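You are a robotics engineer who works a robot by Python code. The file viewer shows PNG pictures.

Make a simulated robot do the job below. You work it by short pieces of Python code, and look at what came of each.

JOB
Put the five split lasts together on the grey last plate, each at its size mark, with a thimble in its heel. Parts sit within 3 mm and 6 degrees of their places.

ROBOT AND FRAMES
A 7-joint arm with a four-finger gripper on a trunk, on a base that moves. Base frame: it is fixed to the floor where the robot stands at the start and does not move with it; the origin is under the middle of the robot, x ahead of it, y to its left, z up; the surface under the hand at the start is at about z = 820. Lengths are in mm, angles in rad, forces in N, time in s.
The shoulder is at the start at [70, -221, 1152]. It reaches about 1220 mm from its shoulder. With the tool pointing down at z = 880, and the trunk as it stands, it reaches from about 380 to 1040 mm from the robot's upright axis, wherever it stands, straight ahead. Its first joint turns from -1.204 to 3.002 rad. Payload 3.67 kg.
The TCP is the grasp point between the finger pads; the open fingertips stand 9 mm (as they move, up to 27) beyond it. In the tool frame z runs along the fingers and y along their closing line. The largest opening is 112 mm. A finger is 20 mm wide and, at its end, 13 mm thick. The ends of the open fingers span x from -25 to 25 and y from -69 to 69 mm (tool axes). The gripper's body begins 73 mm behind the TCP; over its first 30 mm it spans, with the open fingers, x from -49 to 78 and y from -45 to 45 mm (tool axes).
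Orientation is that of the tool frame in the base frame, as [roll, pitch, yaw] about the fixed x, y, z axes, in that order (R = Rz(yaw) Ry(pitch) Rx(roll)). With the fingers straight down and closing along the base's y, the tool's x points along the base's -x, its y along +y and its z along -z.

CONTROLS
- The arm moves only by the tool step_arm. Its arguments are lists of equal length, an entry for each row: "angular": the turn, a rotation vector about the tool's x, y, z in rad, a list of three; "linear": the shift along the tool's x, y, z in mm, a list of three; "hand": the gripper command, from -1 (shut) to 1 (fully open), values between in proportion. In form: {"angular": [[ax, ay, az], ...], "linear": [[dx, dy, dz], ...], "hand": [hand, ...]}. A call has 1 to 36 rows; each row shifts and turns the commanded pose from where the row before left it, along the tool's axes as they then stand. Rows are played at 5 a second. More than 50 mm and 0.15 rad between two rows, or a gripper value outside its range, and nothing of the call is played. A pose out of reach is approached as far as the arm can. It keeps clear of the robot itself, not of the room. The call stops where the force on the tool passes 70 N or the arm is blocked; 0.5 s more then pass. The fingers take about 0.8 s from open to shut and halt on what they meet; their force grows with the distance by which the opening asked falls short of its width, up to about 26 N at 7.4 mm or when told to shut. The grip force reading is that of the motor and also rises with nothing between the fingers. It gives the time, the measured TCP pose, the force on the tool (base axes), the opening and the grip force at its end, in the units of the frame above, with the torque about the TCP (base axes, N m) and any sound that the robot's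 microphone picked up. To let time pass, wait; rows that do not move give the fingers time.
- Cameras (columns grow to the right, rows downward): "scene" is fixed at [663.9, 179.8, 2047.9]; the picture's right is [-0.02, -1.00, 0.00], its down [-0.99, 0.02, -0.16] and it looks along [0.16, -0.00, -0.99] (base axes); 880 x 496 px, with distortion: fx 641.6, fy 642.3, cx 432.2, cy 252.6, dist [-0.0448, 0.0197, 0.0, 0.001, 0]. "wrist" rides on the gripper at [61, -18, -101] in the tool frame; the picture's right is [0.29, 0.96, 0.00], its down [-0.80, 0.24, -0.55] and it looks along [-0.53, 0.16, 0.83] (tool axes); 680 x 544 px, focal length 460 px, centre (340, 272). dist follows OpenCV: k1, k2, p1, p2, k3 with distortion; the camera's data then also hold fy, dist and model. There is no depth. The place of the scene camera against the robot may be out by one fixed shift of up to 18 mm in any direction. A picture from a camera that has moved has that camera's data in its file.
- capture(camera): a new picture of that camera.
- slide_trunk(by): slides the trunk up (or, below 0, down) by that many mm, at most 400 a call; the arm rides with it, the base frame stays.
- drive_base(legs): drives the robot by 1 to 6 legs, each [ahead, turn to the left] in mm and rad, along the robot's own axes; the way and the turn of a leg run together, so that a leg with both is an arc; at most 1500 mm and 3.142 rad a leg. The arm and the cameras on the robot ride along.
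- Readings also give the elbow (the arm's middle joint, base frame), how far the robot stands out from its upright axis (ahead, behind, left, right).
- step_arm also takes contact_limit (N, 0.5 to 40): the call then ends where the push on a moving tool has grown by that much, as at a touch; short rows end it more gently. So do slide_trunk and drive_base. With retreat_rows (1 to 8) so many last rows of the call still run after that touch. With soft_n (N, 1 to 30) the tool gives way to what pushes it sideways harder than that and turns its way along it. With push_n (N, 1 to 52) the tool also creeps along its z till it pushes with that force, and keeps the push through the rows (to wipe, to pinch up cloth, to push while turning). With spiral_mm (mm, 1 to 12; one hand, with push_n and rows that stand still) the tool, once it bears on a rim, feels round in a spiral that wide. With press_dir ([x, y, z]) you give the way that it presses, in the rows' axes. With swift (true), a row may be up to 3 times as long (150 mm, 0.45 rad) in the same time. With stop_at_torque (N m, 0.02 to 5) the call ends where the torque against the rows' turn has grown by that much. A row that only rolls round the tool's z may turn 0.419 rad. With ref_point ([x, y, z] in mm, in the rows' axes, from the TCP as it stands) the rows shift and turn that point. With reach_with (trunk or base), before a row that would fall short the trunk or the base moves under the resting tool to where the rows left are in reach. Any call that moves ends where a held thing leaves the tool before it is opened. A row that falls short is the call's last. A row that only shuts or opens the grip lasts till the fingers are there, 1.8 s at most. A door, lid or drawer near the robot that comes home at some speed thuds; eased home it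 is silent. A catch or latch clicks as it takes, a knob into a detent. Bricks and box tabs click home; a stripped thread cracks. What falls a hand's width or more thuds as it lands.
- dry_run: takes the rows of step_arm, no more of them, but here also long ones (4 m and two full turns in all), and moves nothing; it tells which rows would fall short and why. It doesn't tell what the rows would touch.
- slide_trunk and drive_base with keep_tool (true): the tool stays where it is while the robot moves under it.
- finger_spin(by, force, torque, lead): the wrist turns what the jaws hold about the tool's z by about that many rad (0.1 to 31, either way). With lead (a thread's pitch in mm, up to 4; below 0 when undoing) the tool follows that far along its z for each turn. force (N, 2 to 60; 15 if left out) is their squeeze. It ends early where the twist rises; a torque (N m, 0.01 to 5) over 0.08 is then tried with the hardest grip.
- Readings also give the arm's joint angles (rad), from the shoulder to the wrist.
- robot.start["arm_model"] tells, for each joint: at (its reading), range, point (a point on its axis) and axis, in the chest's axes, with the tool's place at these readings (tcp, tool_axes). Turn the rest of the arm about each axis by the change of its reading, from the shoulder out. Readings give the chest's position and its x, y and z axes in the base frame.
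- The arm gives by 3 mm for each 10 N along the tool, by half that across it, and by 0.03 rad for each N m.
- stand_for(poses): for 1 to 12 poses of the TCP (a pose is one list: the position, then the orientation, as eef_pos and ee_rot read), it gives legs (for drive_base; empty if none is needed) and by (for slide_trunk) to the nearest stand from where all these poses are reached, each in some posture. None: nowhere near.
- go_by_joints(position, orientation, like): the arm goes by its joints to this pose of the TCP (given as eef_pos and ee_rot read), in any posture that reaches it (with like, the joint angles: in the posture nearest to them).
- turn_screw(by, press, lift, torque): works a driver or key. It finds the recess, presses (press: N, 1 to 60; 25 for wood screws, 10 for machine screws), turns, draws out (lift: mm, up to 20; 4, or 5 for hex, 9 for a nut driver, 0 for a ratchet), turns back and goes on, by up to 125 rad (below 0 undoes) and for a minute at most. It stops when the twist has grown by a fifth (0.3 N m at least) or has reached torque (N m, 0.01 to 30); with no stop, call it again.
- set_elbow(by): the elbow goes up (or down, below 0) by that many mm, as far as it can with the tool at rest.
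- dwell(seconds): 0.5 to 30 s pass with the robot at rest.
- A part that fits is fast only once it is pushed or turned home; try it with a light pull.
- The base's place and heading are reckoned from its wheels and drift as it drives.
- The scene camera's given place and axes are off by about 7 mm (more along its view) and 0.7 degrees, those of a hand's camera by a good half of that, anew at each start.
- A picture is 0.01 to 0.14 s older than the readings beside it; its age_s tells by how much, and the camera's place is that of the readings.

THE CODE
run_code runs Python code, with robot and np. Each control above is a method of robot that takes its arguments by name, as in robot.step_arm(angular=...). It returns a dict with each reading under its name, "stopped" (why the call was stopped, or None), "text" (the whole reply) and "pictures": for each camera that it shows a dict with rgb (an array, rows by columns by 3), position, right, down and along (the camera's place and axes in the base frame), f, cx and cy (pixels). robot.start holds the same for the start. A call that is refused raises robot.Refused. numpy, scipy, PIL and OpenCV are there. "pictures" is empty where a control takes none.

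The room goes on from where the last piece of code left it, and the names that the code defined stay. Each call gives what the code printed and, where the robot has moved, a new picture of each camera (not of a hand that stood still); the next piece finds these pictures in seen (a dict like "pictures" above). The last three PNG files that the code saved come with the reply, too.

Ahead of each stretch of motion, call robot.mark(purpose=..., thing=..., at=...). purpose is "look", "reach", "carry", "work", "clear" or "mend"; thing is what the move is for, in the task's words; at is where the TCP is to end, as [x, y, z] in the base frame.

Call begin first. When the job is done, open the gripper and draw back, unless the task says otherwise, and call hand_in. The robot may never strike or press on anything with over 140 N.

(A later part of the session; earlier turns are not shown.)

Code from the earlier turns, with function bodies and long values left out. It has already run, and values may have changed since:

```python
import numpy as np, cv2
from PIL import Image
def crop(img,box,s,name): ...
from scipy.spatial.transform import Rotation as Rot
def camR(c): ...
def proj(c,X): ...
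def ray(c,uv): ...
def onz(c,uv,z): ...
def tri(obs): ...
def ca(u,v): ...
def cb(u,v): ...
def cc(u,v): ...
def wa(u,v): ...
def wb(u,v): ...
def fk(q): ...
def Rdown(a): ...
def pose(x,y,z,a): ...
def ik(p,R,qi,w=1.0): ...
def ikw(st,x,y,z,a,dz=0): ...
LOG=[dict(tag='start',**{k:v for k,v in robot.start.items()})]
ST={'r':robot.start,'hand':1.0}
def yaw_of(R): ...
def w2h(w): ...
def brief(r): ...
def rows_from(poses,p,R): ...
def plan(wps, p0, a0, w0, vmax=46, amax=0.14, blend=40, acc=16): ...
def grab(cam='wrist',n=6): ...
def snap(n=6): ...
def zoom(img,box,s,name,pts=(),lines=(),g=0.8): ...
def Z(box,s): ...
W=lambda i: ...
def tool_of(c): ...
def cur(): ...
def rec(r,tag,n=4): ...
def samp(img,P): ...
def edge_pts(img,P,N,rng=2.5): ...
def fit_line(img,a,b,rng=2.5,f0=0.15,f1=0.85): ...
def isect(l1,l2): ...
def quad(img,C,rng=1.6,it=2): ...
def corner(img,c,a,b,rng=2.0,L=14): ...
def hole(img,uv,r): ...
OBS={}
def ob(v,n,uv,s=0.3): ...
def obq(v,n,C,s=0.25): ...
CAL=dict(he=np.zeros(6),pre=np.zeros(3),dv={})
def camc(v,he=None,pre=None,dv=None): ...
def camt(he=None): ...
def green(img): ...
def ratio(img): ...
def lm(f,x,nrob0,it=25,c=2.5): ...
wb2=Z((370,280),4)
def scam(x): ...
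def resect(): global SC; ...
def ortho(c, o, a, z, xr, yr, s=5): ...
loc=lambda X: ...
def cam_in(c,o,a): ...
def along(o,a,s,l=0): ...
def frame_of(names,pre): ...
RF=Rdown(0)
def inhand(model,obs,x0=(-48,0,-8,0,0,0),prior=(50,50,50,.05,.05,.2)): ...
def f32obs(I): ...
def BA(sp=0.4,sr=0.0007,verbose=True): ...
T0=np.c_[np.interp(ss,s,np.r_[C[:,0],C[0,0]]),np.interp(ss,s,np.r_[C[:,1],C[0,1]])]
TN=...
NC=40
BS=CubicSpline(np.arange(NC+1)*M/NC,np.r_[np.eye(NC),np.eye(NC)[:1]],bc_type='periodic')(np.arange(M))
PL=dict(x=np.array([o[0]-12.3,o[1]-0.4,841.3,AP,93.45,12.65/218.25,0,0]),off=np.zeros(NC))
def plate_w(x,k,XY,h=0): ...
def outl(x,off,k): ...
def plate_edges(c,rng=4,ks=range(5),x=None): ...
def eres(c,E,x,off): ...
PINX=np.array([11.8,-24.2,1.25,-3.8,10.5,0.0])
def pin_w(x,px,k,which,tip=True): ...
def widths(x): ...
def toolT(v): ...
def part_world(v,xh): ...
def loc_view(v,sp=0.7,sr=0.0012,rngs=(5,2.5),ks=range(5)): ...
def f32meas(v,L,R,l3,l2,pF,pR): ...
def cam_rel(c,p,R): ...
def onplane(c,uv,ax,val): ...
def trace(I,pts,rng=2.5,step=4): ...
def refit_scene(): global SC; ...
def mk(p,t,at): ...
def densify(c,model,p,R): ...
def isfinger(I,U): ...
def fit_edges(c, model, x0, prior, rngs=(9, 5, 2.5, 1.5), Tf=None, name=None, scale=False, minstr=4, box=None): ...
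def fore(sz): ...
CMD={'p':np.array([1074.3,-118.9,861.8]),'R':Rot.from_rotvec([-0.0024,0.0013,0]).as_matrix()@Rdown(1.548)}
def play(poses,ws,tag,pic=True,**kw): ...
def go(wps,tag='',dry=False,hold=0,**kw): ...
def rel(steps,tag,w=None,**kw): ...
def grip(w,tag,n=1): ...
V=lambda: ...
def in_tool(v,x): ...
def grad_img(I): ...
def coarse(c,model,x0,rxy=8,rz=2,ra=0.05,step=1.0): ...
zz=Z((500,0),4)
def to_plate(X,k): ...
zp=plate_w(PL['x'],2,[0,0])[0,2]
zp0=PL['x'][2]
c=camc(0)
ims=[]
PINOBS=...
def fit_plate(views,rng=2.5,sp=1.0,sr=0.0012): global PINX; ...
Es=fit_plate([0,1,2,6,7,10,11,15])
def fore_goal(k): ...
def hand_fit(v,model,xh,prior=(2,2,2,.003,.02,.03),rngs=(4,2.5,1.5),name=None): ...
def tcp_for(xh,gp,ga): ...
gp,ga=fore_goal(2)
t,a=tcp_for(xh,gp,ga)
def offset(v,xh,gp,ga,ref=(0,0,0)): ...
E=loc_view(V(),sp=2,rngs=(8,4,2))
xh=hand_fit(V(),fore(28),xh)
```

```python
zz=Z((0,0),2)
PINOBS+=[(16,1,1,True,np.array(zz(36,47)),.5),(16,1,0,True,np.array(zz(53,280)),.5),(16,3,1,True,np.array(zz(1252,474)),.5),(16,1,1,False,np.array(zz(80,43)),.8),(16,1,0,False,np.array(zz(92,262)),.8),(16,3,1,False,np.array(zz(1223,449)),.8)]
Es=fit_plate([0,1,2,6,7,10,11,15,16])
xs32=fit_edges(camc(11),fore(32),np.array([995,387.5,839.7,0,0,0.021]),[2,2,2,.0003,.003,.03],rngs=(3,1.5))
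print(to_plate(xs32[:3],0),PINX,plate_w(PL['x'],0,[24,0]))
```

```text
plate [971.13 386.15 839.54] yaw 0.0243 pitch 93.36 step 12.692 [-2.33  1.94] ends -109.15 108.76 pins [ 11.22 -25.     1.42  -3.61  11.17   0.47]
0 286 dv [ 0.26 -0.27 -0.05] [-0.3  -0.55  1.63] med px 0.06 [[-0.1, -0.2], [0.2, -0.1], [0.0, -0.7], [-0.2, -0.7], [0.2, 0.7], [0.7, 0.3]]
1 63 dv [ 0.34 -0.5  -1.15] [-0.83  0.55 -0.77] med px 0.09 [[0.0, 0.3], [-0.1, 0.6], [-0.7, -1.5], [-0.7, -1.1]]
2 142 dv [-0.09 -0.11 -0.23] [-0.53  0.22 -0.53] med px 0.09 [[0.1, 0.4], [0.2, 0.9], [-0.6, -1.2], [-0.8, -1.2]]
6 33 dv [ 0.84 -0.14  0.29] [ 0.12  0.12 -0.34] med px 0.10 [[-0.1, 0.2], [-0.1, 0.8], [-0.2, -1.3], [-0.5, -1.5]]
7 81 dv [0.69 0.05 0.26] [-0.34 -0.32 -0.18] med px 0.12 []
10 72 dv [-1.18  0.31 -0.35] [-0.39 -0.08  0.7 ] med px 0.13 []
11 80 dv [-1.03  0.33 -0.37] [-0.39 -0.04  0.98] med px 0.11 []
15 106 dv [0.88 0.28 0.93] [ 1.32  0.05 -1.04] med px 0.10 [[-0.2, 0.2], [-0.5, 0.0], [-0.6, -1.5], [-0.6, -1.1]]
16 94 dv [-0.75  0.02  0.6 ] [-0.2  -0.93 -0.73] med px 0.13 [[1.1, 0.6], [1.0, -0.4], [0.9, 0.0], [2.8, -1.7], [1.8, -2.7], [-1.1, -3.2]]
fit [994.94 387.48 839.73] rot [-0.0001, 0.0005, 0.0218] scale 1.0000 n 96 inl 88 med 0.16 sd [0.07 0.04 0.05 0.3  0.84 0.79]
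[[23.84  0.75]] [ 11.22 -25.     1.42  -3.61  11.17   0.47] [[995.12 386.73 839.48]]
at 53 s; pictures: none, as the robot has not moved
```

```python
def fore_goal(k): return plate_w(PL['x'],k,[23.9-1.41*k,0.6])[0],PL['x'][3]-0.001
gp,ga=fore_goal(2); xh[3]=-0.002
PRI=(2,2,2,.0003,.02,.03)
xh=hand_fit(16,fore(28),xh,PRI); dt,da=offset(16,xh,gp,ga,(-26,0,0)); print(dt)
r=rel([(dt[0],dt[1],-4,da),(0,0,-2.5,0),(0,0,0,0)],'f28 hov2')
E=loc_view(V(),sp=2,rngs=(6,3,2)); xh=hand_fit(V(),fore(28),xh,PRI); dt,da=offset(V(),xh,gp,ga,(-26,0,0))
```

```text
fit [-21.78   0.13  23.54] rot [-0.0021, -0.0025, -0.0017] scale 1.0000 n 96 inl 95 med 0.18 sd [0.06 0.04 0.05 0.3  1.19 0.89]
needs [  0.46  -1.31 -19.32] da -0.0055 roll,pitch mrad [-6.61 -2.96]
[  0.46  -1.33 -19.32]
t 53.6 pos [967.2, 572.2, 875.0] a 0.0216 zaxis [-0.0019, -0.0026] F [0.6, -0.5, -1.7] M [0.0, -0.02, 0.02] w 57.2 gf 26.1 stop None
view 17
   camTCP [964.74 572.8  874.87] a 0.0244 tilt mrad [-3.91 -4.74] cmd [966.35 572.19 874.12   0.02]
    ['joint angles: [2.241, -0.204, -0.45, 1.782, 0.775, -0.703, -0.066]', "joints allow a turn about the tool's z of: [1.222, -4.363]", 'chest position: [185.4, 326.0, 1153.0]']
loc 17 93 dv [ 1.54  0.43 -0.49] [ 0.16 -1.13 -0.98] med px 0.12 sd [0.16 0.04 0.05]
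fit [-21.77   0.11  23.54] rot [-0.0022, -0.0023, -0.0021] scale 1.0000 n 96 inl 94 med 0.20 sd [0.06 0.04 0.05 0.3  1.19 0.9 ]
needs [ -0.32   0.13 -10.93] da 0.0020 roll,pitch mrad [-6.68  0.53]
at 54 s; pictures: scene, wrist
```

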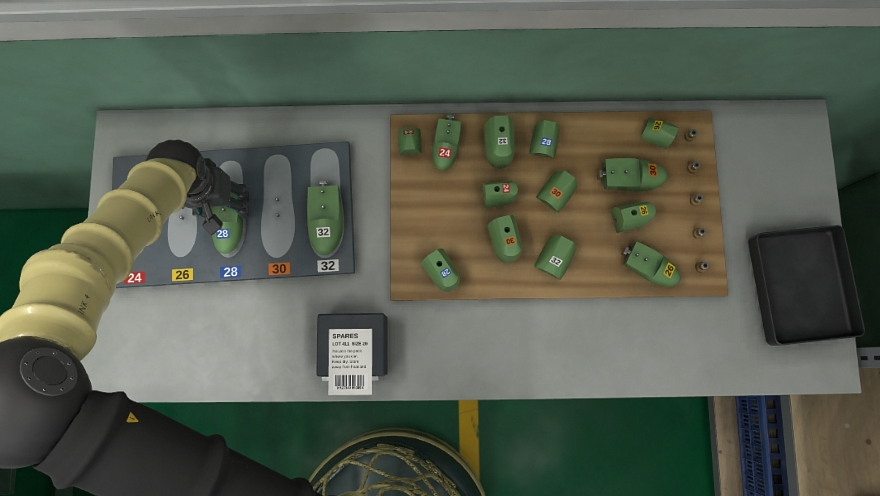

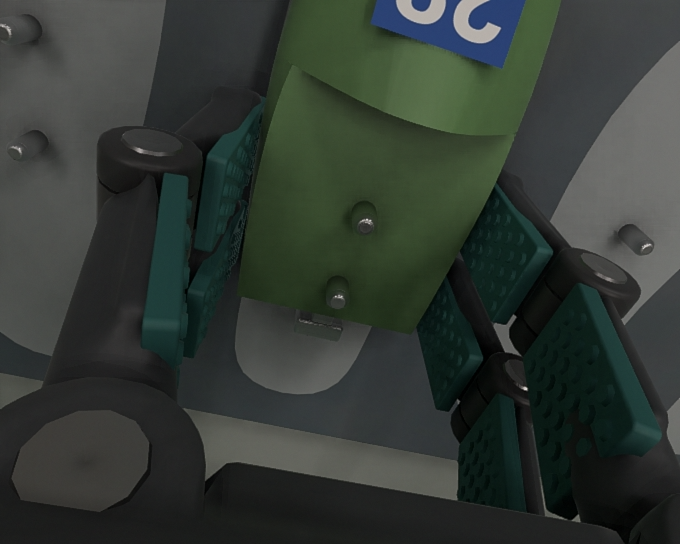

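```python
r=rel([(-0.2,0.1,-3,0.001),(0,0,-3,0),(0,0,-3,0),(0,0,-2,0),(0,0,-1,0)],'f28 down',contact_limit=6)
E=loc_view(V(),sp=2,rngs=(6,3,2)); xh2=hand_fit(V(),fore(28),xh,(2,2,2,.0003,.1,.03),rngs=(8,4,2)); dt,da=offset(V(),xh2,gp,ga,(-26,0,0))
```

```text
t 54.9 pos [964.8, 572.6, 864.1] a 0.0216 zaxis [-0.002, 0.0005] F [1.6, 0.0, 1.7] M [0.08, 0.06, -0.04] w 57.2 gf 25.8 stop None
view 18
   camTCP [965.09 571.48 864.15] a 0.0230 tilt mrad [-2.69  0.82] cmd [966.15 572.29 862.12   0.02]
    ['joint angles: [2.229, -0.195, -0.442, 1.782, 0.782, -0.684, -0.07]', "joints allow a turn about the tool's z of: [1.396, -4.363]", 'chest position: [185.0, 325.8, 1153.1]']
loc 18 96 dv [ 0.4   1.42 -0.41] [-1.22 -0.16 -0.88] med px 0.11 sd [0.15 0.04 0.05]
fit [-21.75   0.08  23.52] rot [-0.0022, -0.0018, -0.0024] scale 1.0000 n 96 inl 92 med 0.20 sd [0.06 0.04 0.05 0.3  1.21 0.9 ]
needs [ 0.47  0.38 -0.33] da 0.0035 roll,pitch mrad [-2.57  0.72]
at 55 s; pictures: scene, wrist
```

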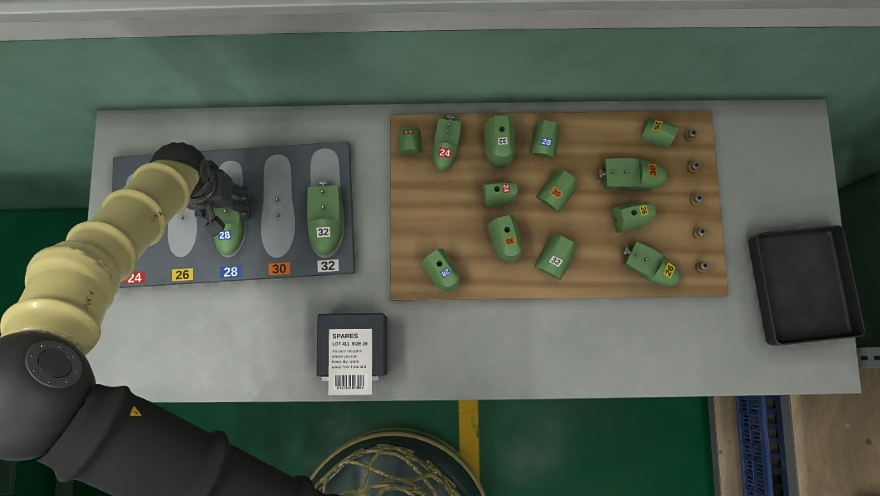

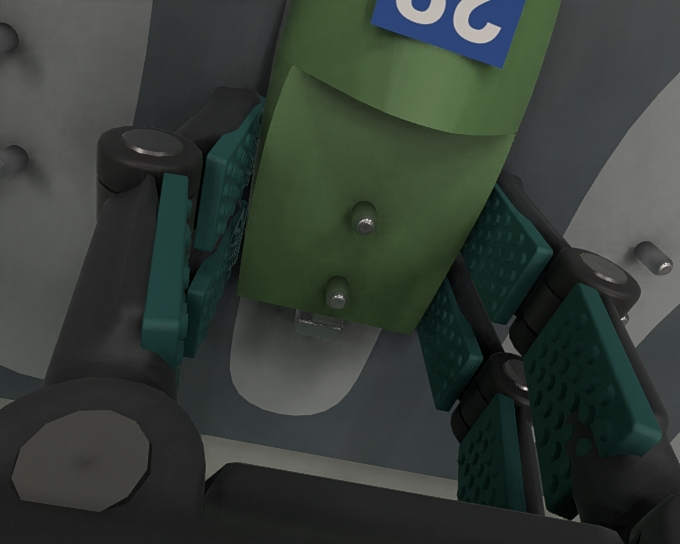

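```python
_rec=rec
def rec(r,tag,n=4):
    ST['r']=r; LOG.append(dict(tag=tag,**r)); brief(r)
    if ST.get('nopic') and not r['stopped']: return r
    c=snap(n); p,R=tool_of(c); print('   camTCP',p,'a %.4f'%yaw_of(R),'tilt mrad',R[:2,2]*1000,'cmd',ST['cmd']); return r
def clear(thing,w,dz):
    mk('clear',thing,CMD['p']+[0,0,dz]); ST['nopic']=True
    n=max(2,int(np.ceil(dz/22))); f=np.array([0.6]+[1]*(n-1)); f=f/f.sum()*dz
    r=rel([(0,0,0,0)]+[(0,0,z,0) for z in f],'clear '+thing,w=w); ST['nopic']=False; return r
def cmdcam(v):
    # camera of view v, with the noisy place reading replaced by a blend with the commanded place
    p,R=tool_of(W(v)); CAL['dv'][v]=np.r_[CMD['p']-p,0,0,0]; return camc(v)
def find(v,model,x0,rxy=8,name='a.png'):
    c=cmdcam(v); x=coarse(c,model,np.array(x0,float),rxy=rxy,rz=3); return fit_edges(c,model,x,[3,3,3,.0005,.002,.05],rngs=(4,2.5,1.5),name=name)
clear('forepart of last 28',70,40)
P_=np.array([1002.6,-151.8,830,1.55]); g=along(P_,P_[3],-52)
mk('reach','forepart of last 30',(*g,853))
r=go([(972,555,975,0.05,72),(1000,100,985,0.95,76),(g[0],g[1]+15,965,P_[3]-0.03,76),(*g,915,P_[3],76)],'f30 hover',blend=45,hold=2,acc=13)
x30=find(V(),fore(30),[*P_[:3],0,0,P_[3]])
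```

```text
t 56.7 pos [965.4, 572.5, 900.9] a 0.0216 zaxis [-0.002, 0.0005] F [-0.4, -0.4, 0.1] M [0.02, 0.0, 0.03] w 69.8 gf 0.0 stop None
    ['joint angles: [2.283, -0.211, -0.456, 1.791, 0.75, -0.733, -0.049]', "joints allow a turn about the tool's z of: [0.873, -4.363]", 'chest position: [185.3, 326.0, 1152.9]']
t 62.6 pos [1000.1, -201.8, 917.5] a 1.5486 zaxis [0.0005, -0.002] F [-1.2, 0.1, 0.4] M [0.01, 0.04, -0.01] w 75.3 gf 0.1 stop None
view 20
   camTCP [ 999.09 -202.65  916.99] a 1.5487 tilt mrad [ 1.35 -6.29] cmd [1001.52 -203.79  915.      1.55]
    ['mean force: [-0.02, 0.05, -0.19]', 'joint angles: [2.73, 0.716, -1.255, 1.663, 0.297, -0.698, -2.361]', "joints allow a turn about the tool's z of: [5.934, -0.873]", 'chest position: [192.6, 318.7, 1155.5]']
coarse [ 0.06  3.   -1.   -2.    0.  ]
fit [1005.62 -153.11  828.76] rot [-0.0001, -0.0003, 1.5452] scale 1.0000 n 96 inl 94 med 0.15 sd [0.05 0.1  0.12 0.5  1.36 1.26]
at 63 s; pictures: scene, wrist, a.png
```

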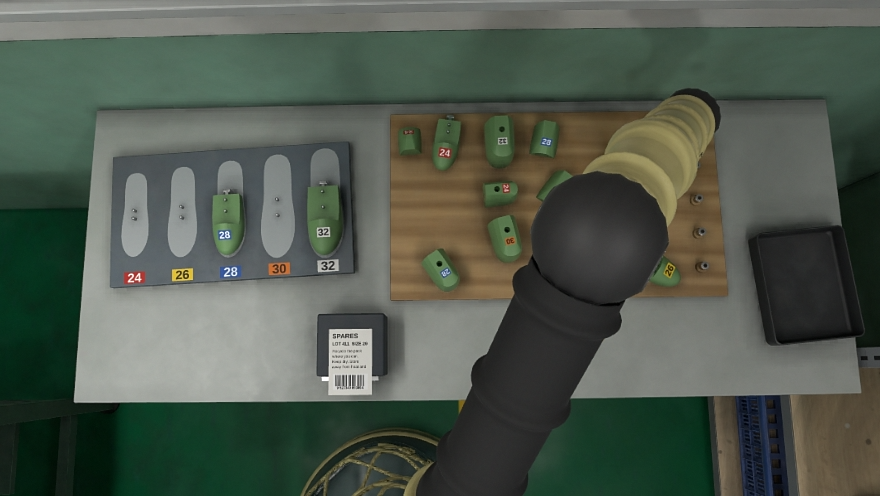

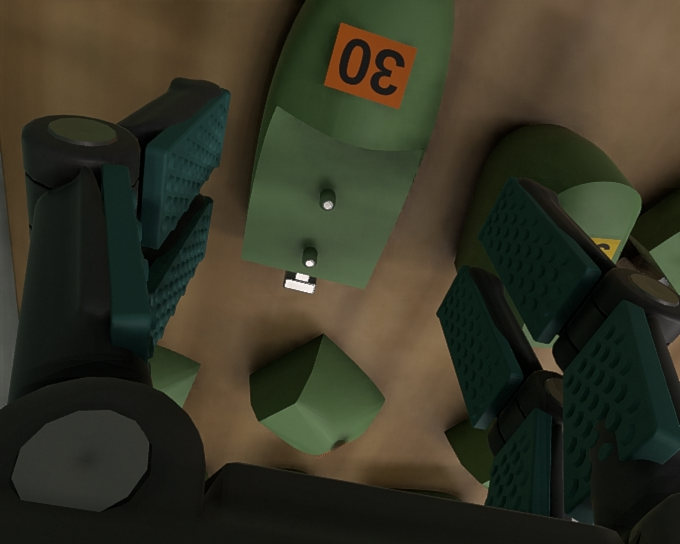

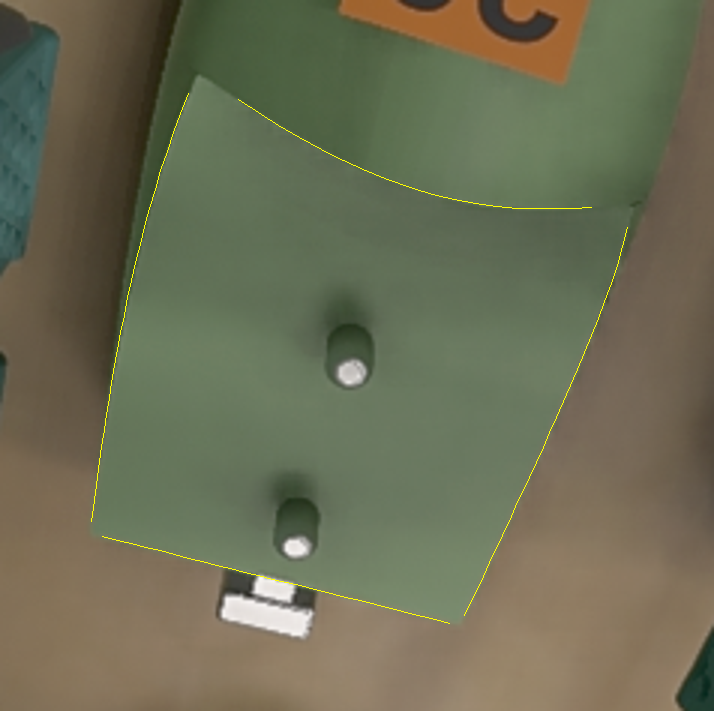

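```python
X=onz(camc(20),[(457,255),(470,190)],834); Rz=Rot.from_euler('z',x30[5]).as_matrix(); print((X-x30[:3])@Rz)
def pick(x,s,h,wopen,wclose,tag,lat=0):
    g=along(x,x[5],s,lat); z=x[2]+h; a=x[5]+2*np.pi*round((ST['a']-x[5])/(2*np.pi))
    a0=yaw_of(CMD['R']); a0+=2*np.pi*round((ST['a']-a0)/(2*np.pi))
    tr=plan([(*g,z+0.6*(CMD['p'][2]-z),a,wopen),(*g,z,a,wopen)],CMD['p'],a0,ST['w'],blend=10,vmax=24,acc=10)
    tr=np.r_[tr,tr[-1:],tr[-1:]]; tr[-1,4]=wclose; ST['a']=a
    return play([(t[:3],Rdown(t[3])) for t in tr],list(tr[:,4]),tag)
def held(v,model,xh0,name='a.png',prior=None):
    c=cmdcam(v); p,R=toolT(v); x0=np.r_[p+R@xh0[:3],0,0,yaw_of(R)+xh0[5]]
    x=coarse(c,model,x0,rxy=4,rz=2); xh=in_tool(v,x); xh[3]=-0.002; xh[4]=0
    return hand_fit(v,model,xh,PRI if prior is None else prior,name=name)
if abs(((X-x30[:3])@Rz)[:,1]).min()>56:
    r=pick(x30,-52,22.8,75,48,'f30 closed'); xh=held(V(),fore(30),np.array([-52,0,22.8,0,0,0]))
```

```text
[[-16.45  67.57   5.24]
 [-47.65  59.11   5.24]]
t 64.6 pos [1005.5, -205.2, 852.7] a 1.5496 zaxis [0.0006, -0.001] F [1.3, -3.3, 4.2] M [-0.03, 0.02, -0.01] w 62.0 gf 25.6 stop None
view 21
   camTCP [1003.92 -205.19  853.19] a 1.5506 tilt mrad [-0.12 -3.4 ] cmd [1004.29 -205.09  851.56    1.55]
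    ['mean force: [0.17, -1.4, 5.12]', 'joint angles: [2.684, 0.812, -1.201, 1.63, 0.297, -0.628, -2.361]', "joints allow a turn about the tool's z of: [5.934, -0.873]", 'chest position: [191.2, 319.5, 1154.5]']
coarse [ 0.06 -1.    3.    2.    0.03]
fit [-55.61   0.67  21.23] rot [-0.002, -0.0047, 0.0144] scale 1.0000 n 96 inl 94 med 0.14 sd [0.08 0.04 0.06 0.3  0.9  0.91]
at 65 s; pictures: scene, wrist, a.png
```

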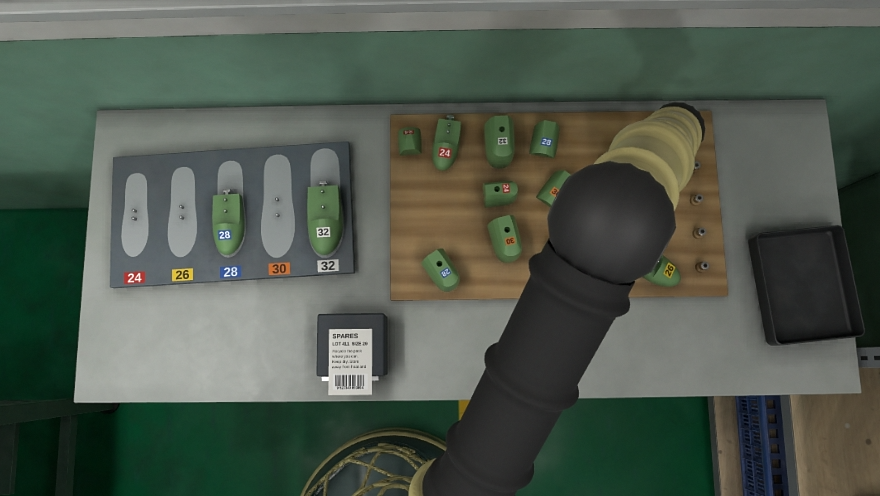

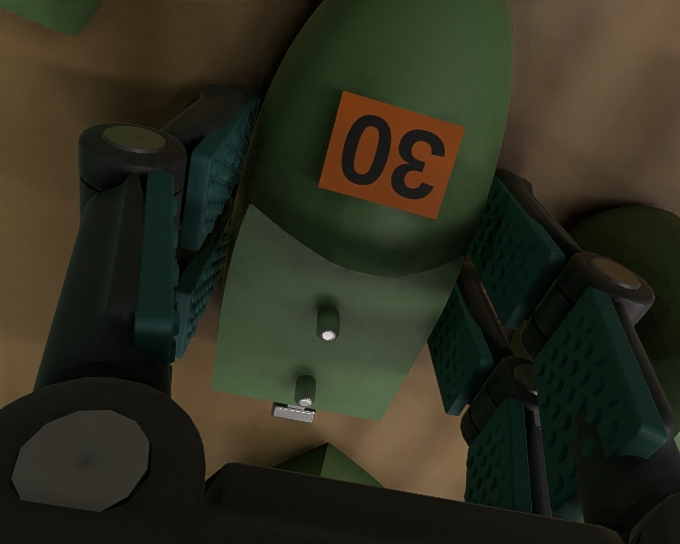

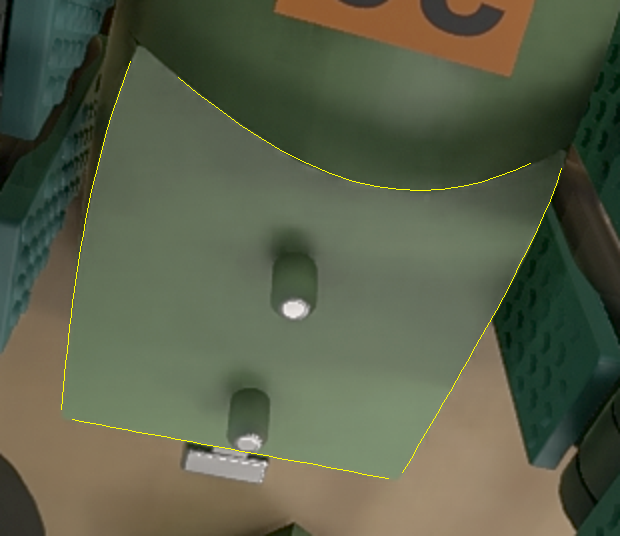

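```python
def carry_to(thing,xh,gp,ga,hover,w,zt=985,mid=None,tag='hov',hold=2):
    t,a=tcp_for(xh,gp,ga); a+=2*np.pi*round((ST.get('agoal',0)-a)/(2*np.pi)); mk('carry',thing,t)
    p=CMD['p']; a0=ST['a']; u=t[:2]-p[:2]; L=np.linalg.norm(u); u/=L
    wp=[(*(p[:2]+u*4),zt-15,a0,w)]
    if mid is None: wp+=[(*(p[:2]+u*L*0.5),zt+8,(a0+a)/2,w)]
    else: wp+=mid
    wp+=[(*(t[:2]-u*10),max(zt-25,t[2]+hover+35),a+0.02*np.sign(a0-a),w),(t[0],t[1],t[2]+hover+14,a,w),(t[0],t[1],t[2]+hover,a,w)]
    return go(wp,thing+' '+tag,blend=45,hold=hold,acc=13)
def look_plate(model,xh,gp,ga,ref,name=None,prior=None):
    v=V(); E=loc_view(v,sp=2,rngs=(8,4,2)); xh=hand_fit(v,model,xh,PRI if prior is None else prior,name=name); dt,da=offset(v,xh,gp,ga,ref); return xh,dt,da
gp,ga=fore_goal(1)
r=carry_to('forepart of last 30',xh,gp,ga,19,48,zt=965)
xh,dt,da=look_plate(fore(30),xh,gp,ga,(-28,0,0),'a.png')
```

```text
t 70.1 pos [932.6, 480.3, 880.2] a 0.0146 zaxis [0.003, -0.0005] F [-0.6, -0.6, -1.8] M [-0.01, 0.0, -0.01] w 62.0 gf 25.9 stop None
view 22
   camTCP [932.33 480.28 879.16] a 0.0157 tilt mrad [ 3.25 -1.78] cmd [935.73 479.46 879.9    0.01]
    ['mean force: [-0.05, -0.01, -2.05]', 'joint angles: [2.309, -0.169, -0.501, 1.981, 0.887, -0.625, -0.295]', "joints allow a turn about the tool's z of: [1.396, -4.363]", 'chest position: [183.4, 327.5, 1152.8]']
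loc 22 87 dv [-0.28  0.44  1.54] [ 0.68  0.08 -0.62] med px 0.12 sd [0.14 0.05 0.1 ]
fit [-55.64   0.64  21.22] rot [-0.002, -0.0026, 0.0145] scale 1.0000 n 96 inl 82 med 0.17 sd [0.08 0.04 0.06 0.3  0.94 0.93]
needs [  3.58  -1.38 -19.82] da -0.0063 roll,pitch mrad [-3.25 -5.7 ]
at 70 s; pictures: scene, wrist, a.png
```

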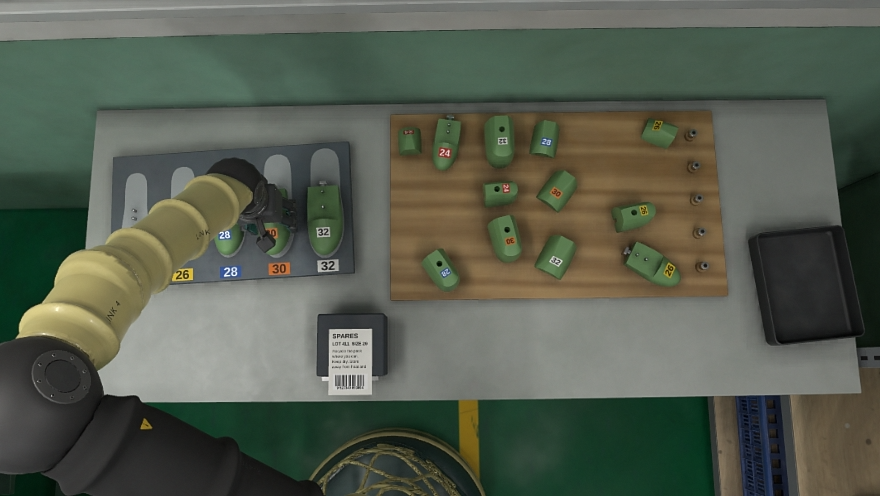

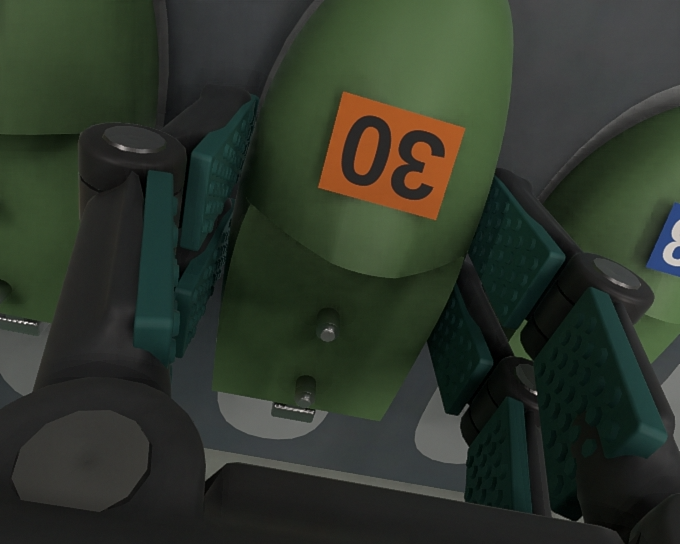

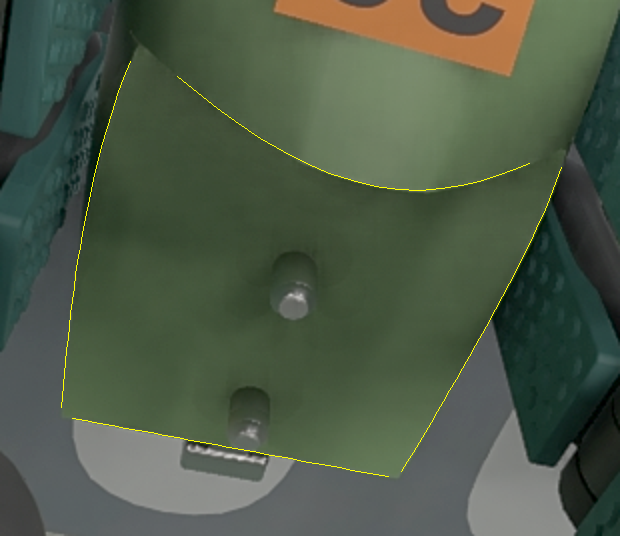

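```python
r=rel([(dt[0]*0.7,dt[1]*0.8,-4,da),(0,0,-2,0),(0,0,0,0),(0,0,0,0)],'f30 hov2')
xh,dt,da=look_plate(fore(30),xh,gp,ga,(-28,0,0))
```

```text
t 70.9 pos [935.1, 479.5, 872.1] a 0.0066 zaxis [0.003, -0.0006] F [0.4, 0.1, -1.7] M [-0.02, 0.02, -0.02] w 62.0 gf 25.1 stop None
view 23
   camTCP [935.33 479.86 872.16] a 0.0064 tilt mrad [2.48 0.68] cmd [938.24 478.5  873.9    0.  ]
    ['mean force: [0.46, 0.32, -1.88]', 'joint angles: [2.297, -0.161, -0.499, 1.972, 0.892, -0.618, -0.291]', "joints allow a turn about the tool's z of: [1.571, -4.363]", 'chest position: [183.4, 327.5, 1152.8]']
loc 23 82 dv [-0.12  0.17  1.5 ] [-0.65 -0.58  0.03] med px 0.13 sd [0.16 0.05 0.11]
fit [-55.67   0.66  21.22] rot [-0.0021, -0.0029, 0.0145] scale 1.0000 n 94 inl 84 med 0.17 sd [0.08 0.04 0.06 0.3  0.95 0.96]
needs [  0.39  -0.49 -12.77] da 0.0024 roll,pitch mrad [-2.11 -5.9 ]
at 71 s; pictures: scene, wrist
```

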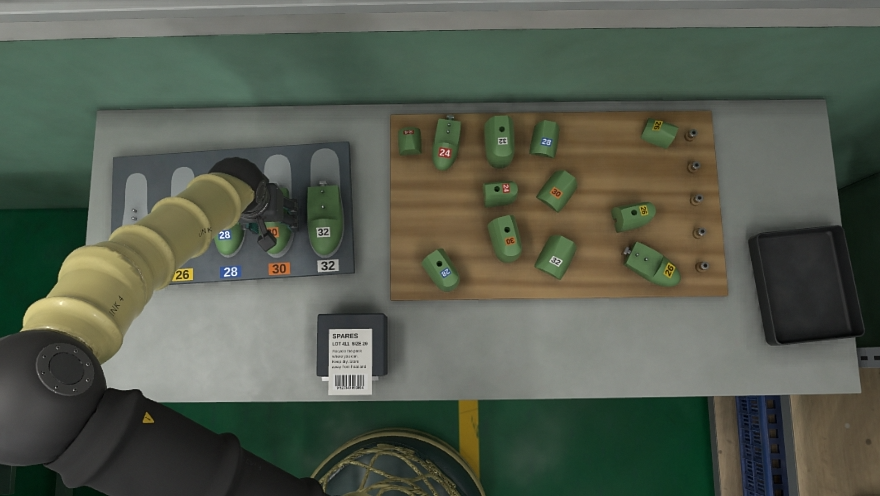

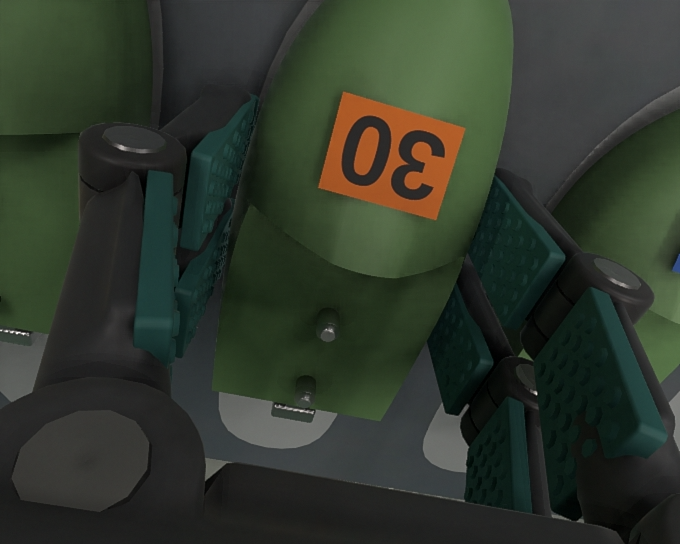

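```python
def lower(dt,da,extra=1.0,tag='down',lim=6,gain=1.0):
    D=-dt[2]+extra; n=int(np.ceil((D-1.5)/3.2)); 
    return rel([(dt[0]*gain,dt[1]*gain,-1.5,da)]+[(0,0,-(D-1.5)/n,0)]*n,tag,contact_limit=lim)
r=lower(dt,da)
xh2,dt2,da2=look_plate(fore(30),xh,gp,ga,(-28,0,0),prior=(2,2,2,.0003,.1,.03))
```

```text
t 72.7 pos [935.9, 480.3, 861.9] a 0.0066 zaxis [0.001, -0.0006] F [-1.2, -0.8, -1.8] M [-0.01, 0.07, -0.05] w 62.0 gf 26.0 stop stopped in row 5: the force on the tool changed by as much as was asked; the commanded pose now lies on the row's line, as far along as the tool got
view 24
   camTCP [935.11 478.96 860.59] a 0.0068 tilt mrad [1.33 0.41] cmd [938.63 477.94 860.13   0.01]
    ['joint angles: [2.281, -0.148, -0.489, 1.967, 0.895, -0.599, -0.297]', "joints allow a turn about the tool's z of: [2.094, -4.363]", 'chest position: [183.3, 327.5, 1152.7]']
loc 24 73 dv [0.44 0.85 0.83] [-0.09 -0.15 -0.1 ] med px 0.10 sd [0.15 0.05 0.09]
fit [-55.57   0.59  21.07] rot [-0.0021, -0.0033, 0.0142] scale 1.0000 n 95 inl 79 med 0.18 sd [0.09 0.04 0.06 0.3  0.95 0.96]
needs [ 0.19 -0.22 -0.63] da 0.0024 roll,pitch mrad [-1.82 -4.74]
at 73 s; pictures: scene, wrist
```

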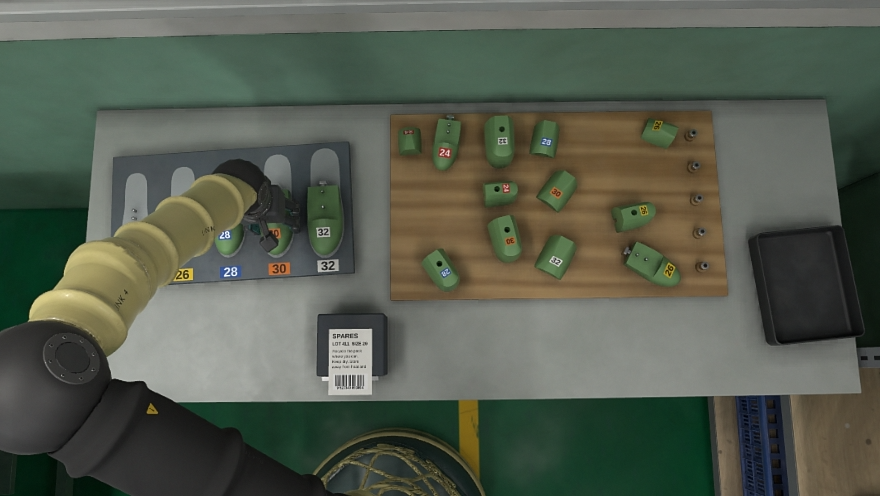

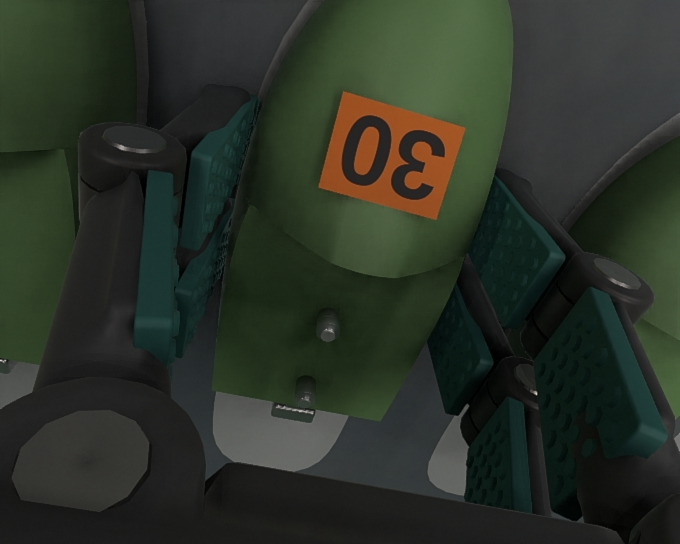

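```python
def resync(v=None):
    p,R=toolT(V() if v is None else v); print('resync',p-CMD['p']); CMD['p']=p.copy()
def reach_to(thing,g,a,zh,w,zg,zt=975,tag='hover',hold=2,mid=None):
    mk('reach',thing,(*g,zg)); p=CMD['p']; a0=ST['a']; u=np.array(g)-p[:2]; L=np.linalg.norm(u); u/=L
    wp=[(*(p[:2]+u*12),max(zt-10,p[2]+10),a0+0.02*np.sign(a-a0),ST['w'])]
    wp+=[(*(p[:2]+u*L*0.5),zt+8,(a0+a)/2,w)] if mid is None else mid
    wp+=[(*(np.array(g)-u*12),max(zt-15,zh+25),a-0.02*np.sign(a-a0),w),(*g,zh+12,a,w),(*g,zh,a,w)]
    return go(wp,thing+' '+tag,blend=45,hold=hold,acc=13)
resync()
clear('forepart of last 30',74,42)
P_=np.array([848.5,-188,830,1.02]); g=along(P_,P_[3],-46)
r=reach_to('forepart of last 26',g,P_[3],912,68,853)
x26=find(V(),fore(26),[*P_[:3],0,0,P_[3]])
```

```text
resync [-3.08  1.86  0.83]
t 74.0 pos [934.8, 480.1, 902.8] a 0.0066 zaxis [0.001, -0.0006] F [0.4, -0.1, -0.4] M [-0.03, -0.02, 0.01] w 73.9 gf 0.0 stop None
    ['joint angles: [2.34, -0.176, -0.517, 1.979, 0.853, -0.658, -0.264]', "joints allow a turn about the tool's z of: [1.047, -4.363]", 'chest position: [183.4, 327.6, 1152.7]']
t 79.1 pos [826.2, -229.2, 913.9] a 1.0196 zaxis [0.0002, 0.0034] F [-0.4, -0.2, -0.4] M [0.02, 0.0, 0.01] w 68.8 gf 0.0 stop None
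view 26
   camTCP [ 825.5  -229.65  915.07] a 1.0208 tilt mrad [0.16 2.76] cmd [ 824.43 -227.2   912.      1.02]
    ['mean force: [0.24, -0.13, 0.14]', 'joint angles: [2.737, 0.66, -1.511, 1.95, 0.668, -0.625, -2.367]', "joints allow a turn about the tool's z of: [5.76, -0.873]", 'chest position: [186.7, 326.2, 1153.6]']
coarse [ 0.06 -1.    5.   -1.    0.03]
fit [ 847.73 -183.39  829.17] rot [-0.0001, 0.0001, 1.0348] scale 1.0000 n 95 inl 93 med 0.12 sd [0.06 0.11 0.14 0.5  1.46 1.46]
at 79 s; pictures: scene, wrist, a.png
```

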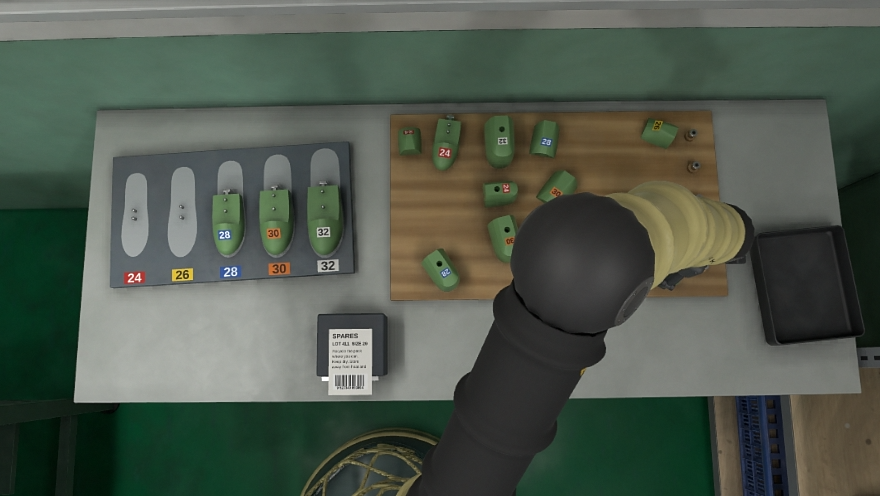

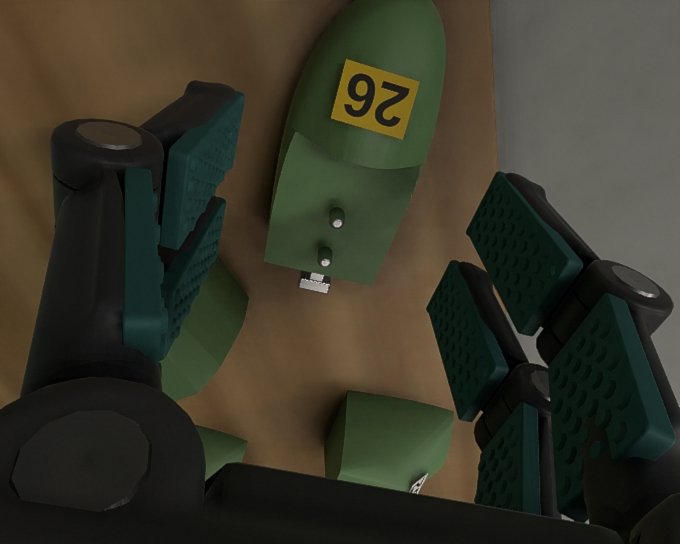

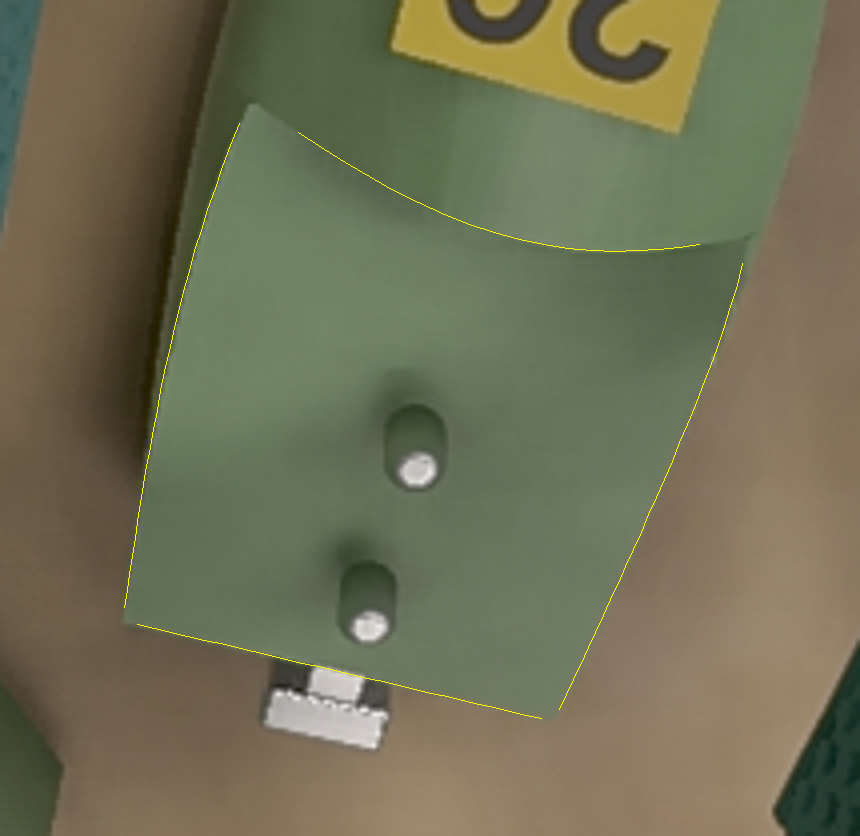

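```python
r=pick(x26,-45,23.8,67,42,'f26 closed'); xh=held(V(),fore(26),np.array([-45,0,23.8,0,0,0]),name='b.png')
if 50<r['grip_width']<58 and not r['stopped']:
    gp,ga=fore_goal(3)
    r=carry_to('forepart of last 26',xh,gp,ga,19,42,zt=965)
    xh,dt,da=look_plate(fore(26),xh,gp,ga,(-23,0,0),'a.png')
```

```text
t 81.5 pos [826.8, -222.6, 854.7] a 1.0326 zaxis [-0.0003, -0.0056] F [-2.2, 3.0, 3.8] M [-0.02, -0.05, -0.02] w 54.7 gf 26.5 stop None
view 27
   camTCP [ 826.81 -223.57  854.08] a 1.0344 tilt mrad [-1.31 -6.52] cmd [ 824.74 -222.08  852.97    1.03]
    ['mean force: [-0.03, 0.33, 0.99]', 'joint angles: [2.733, 0.749, -1.45, 1.948, 0.693, -0.513, -2.393]', "joints allow a turn about the tool's z of: [5.76, -0.873]", 'chest position: [184.3, 326.5, 1153.2]']
coarse [ 0.06 -1.   -2.    2.    0.  ]
fit [-43.3    0.04  22.13] rot [-0.002, -0.0102, 0.0053] scale 1.0000 n 96 inl 94 med 0.12 sd [0.08 0.04 0.07 0.3  1.14 1.03]
t 87.2 pos [941.2, 666.1, 879.5] a 0.0246 zaxis [0.003, -0.0003] F [0.4, -0.5, -1.8] M [-0.03, -0.04, -0.03] w 54.7 gf 26.2 stop None
view 28
   camTCP [939.56 666.17 880.83] a 0.0258 tilt mrad [0.54 0.07] cmd [940.68 666.41 881.17   0.02]
    ['mean force: [0.08, 0.19, -1.74]', 'joint angles: [2.264, -0.194, -0.276, 1.688, 0.545, -0.684, 0.248]', "joints allow a turn about the tool's z of: [0.873, -4.363]", 'chest position: [184.2, 326.4, 1153.2]']
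loc 28 93 dv [2.08 1.06 0.49] [-0.77  0.05 -0.53] med px 0.11 sd [0.14 0.05 0.06]
fit [-43.3    0.05  22.12] rot [-0.002, -0.0086, 0.0054] scale 1.0000 n 96 inl 93 med 0.12 sd [0.08 0.04 0.07 0.3  1.12 1.02]
needs [ -0.97  -0.97 -18.97] da -0.0073 roll,pitch mrad [-2.77 -9.03]
at 87 s; pictures: scene, wrist, b.png, a.png
```

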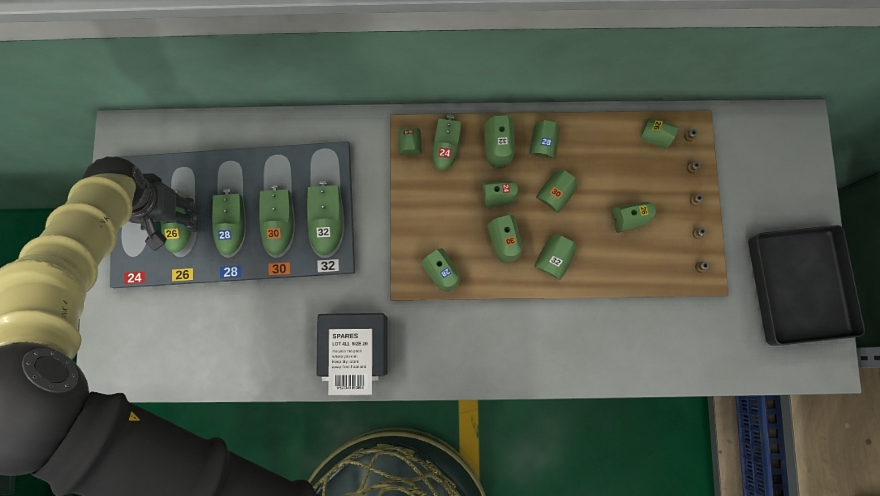

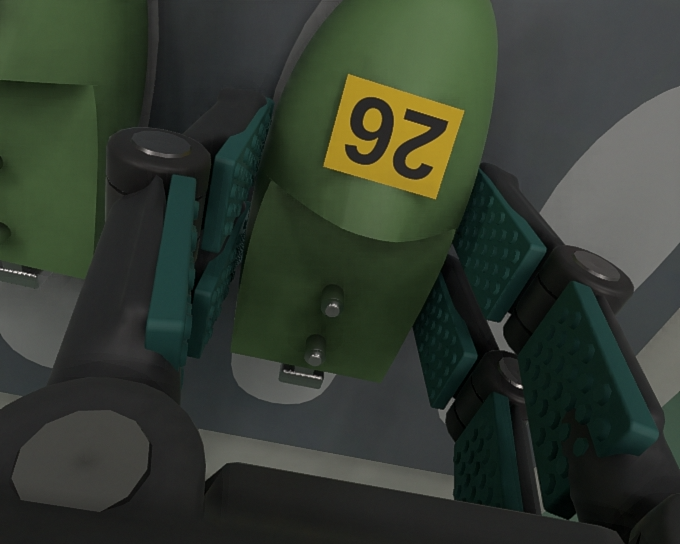

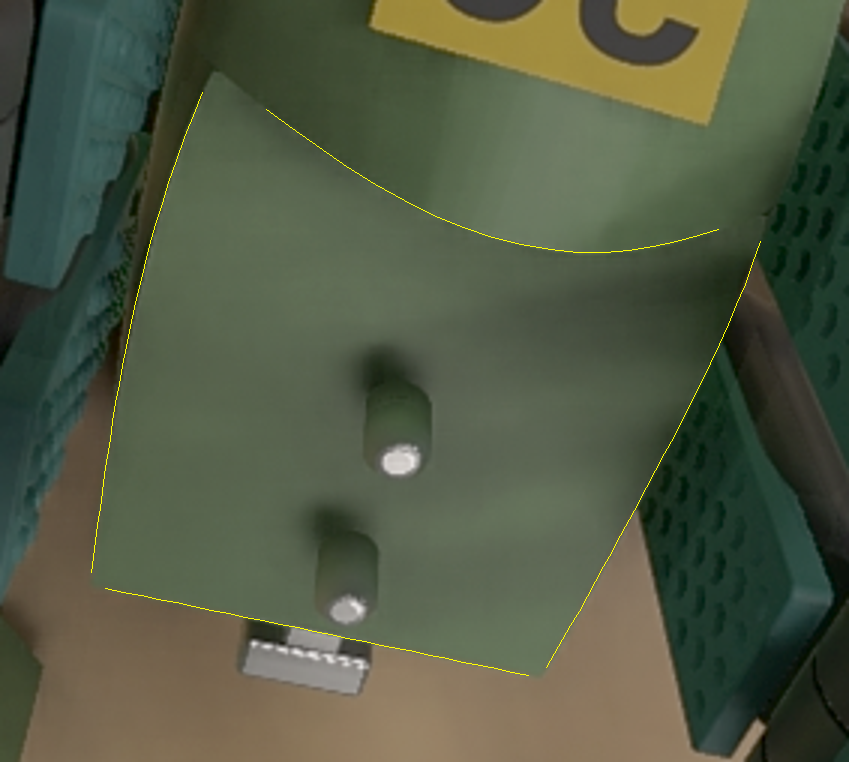

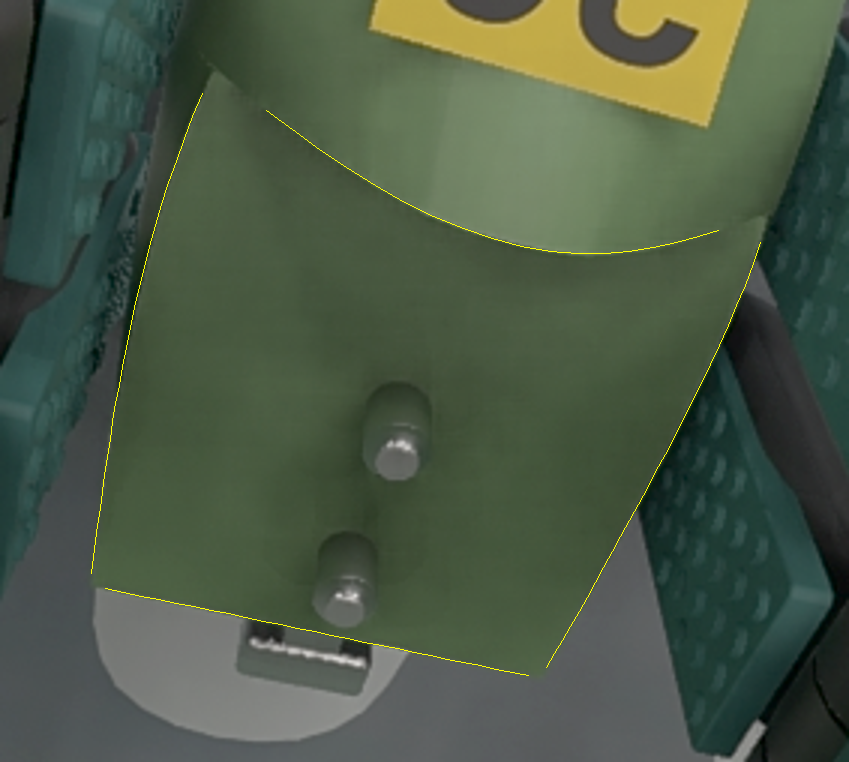

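```python
def settle_and_seat(model,xh,gp,ga,ref,dt,da,h2=13,tol=0.8,extra=0.8,lim=6,lookf=None):
    lookf=lookf or look_plate
    dz=-dt[2]-h2
    rel([(dt[0]*0.85,dt[1]*0.85,-dz*0.65,da),(0,0,-dz*0.35,0),(0,0,0,0)],'hov2')
    xh,dt,da=lookf(model,xh,gp,ga,ref)
    if np.hypot(dt[0],dt[1])>tol or abs(da)>0.012: print('NOT ALIGNED'); return xh,dt,da
    r=lower(dt,da,extra,lim=lim); return lookf(model,xh,gp,ga,ref,prior=(2,2,2,.0003,.1,.03))
xh,dt,da=settle_and_seat(fore(26),xh,gp,ga,(-23,0,0),dt,da)
```

```text
t 87.8 pos [941.4, 663.9, 874.2] a 0.0156 zaxis [0.001, 0.0006] F [0.3, -0.6, -1.5] M [-0.03, -0.01, -0.05] w 54.7 gf 25.4 stop None
view 29
   camTCP [939.05 663.93 873.22] a 0.0168 tilt mrad [1.65 1.04] cmd [939.85 665.71 875.2    0.01]
    ['joint angles: [2.258, -0.192, -0.274, 1.693, 0.55, -0.672, 0.25]', "joints allow a turn about the tool's z of: [0.873, -4.363]", 'chest position: [184.6, 326.6, 1153.2]']
loc 29 90 dv [1.72 0.85 1.2 ] [-1.03  0.79 -0.69] med px 0.12 sd [0.14 0.05 0.06]
fit [-43.25   0.02  22.07] rot [-0.0021, -0.0083, 0.0052] scale 1.0000 n 96 inl 89 med 0.13 sd [0.09 0.04 0.07 0.3  1.14 1.02]
needs [ -0.06   1.69 -12.14] da 0.0019 roll,pitch mrad [-2.08 -9.21]
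NOT ALIGNED
at 88 s; pictures: scene, wrist
```

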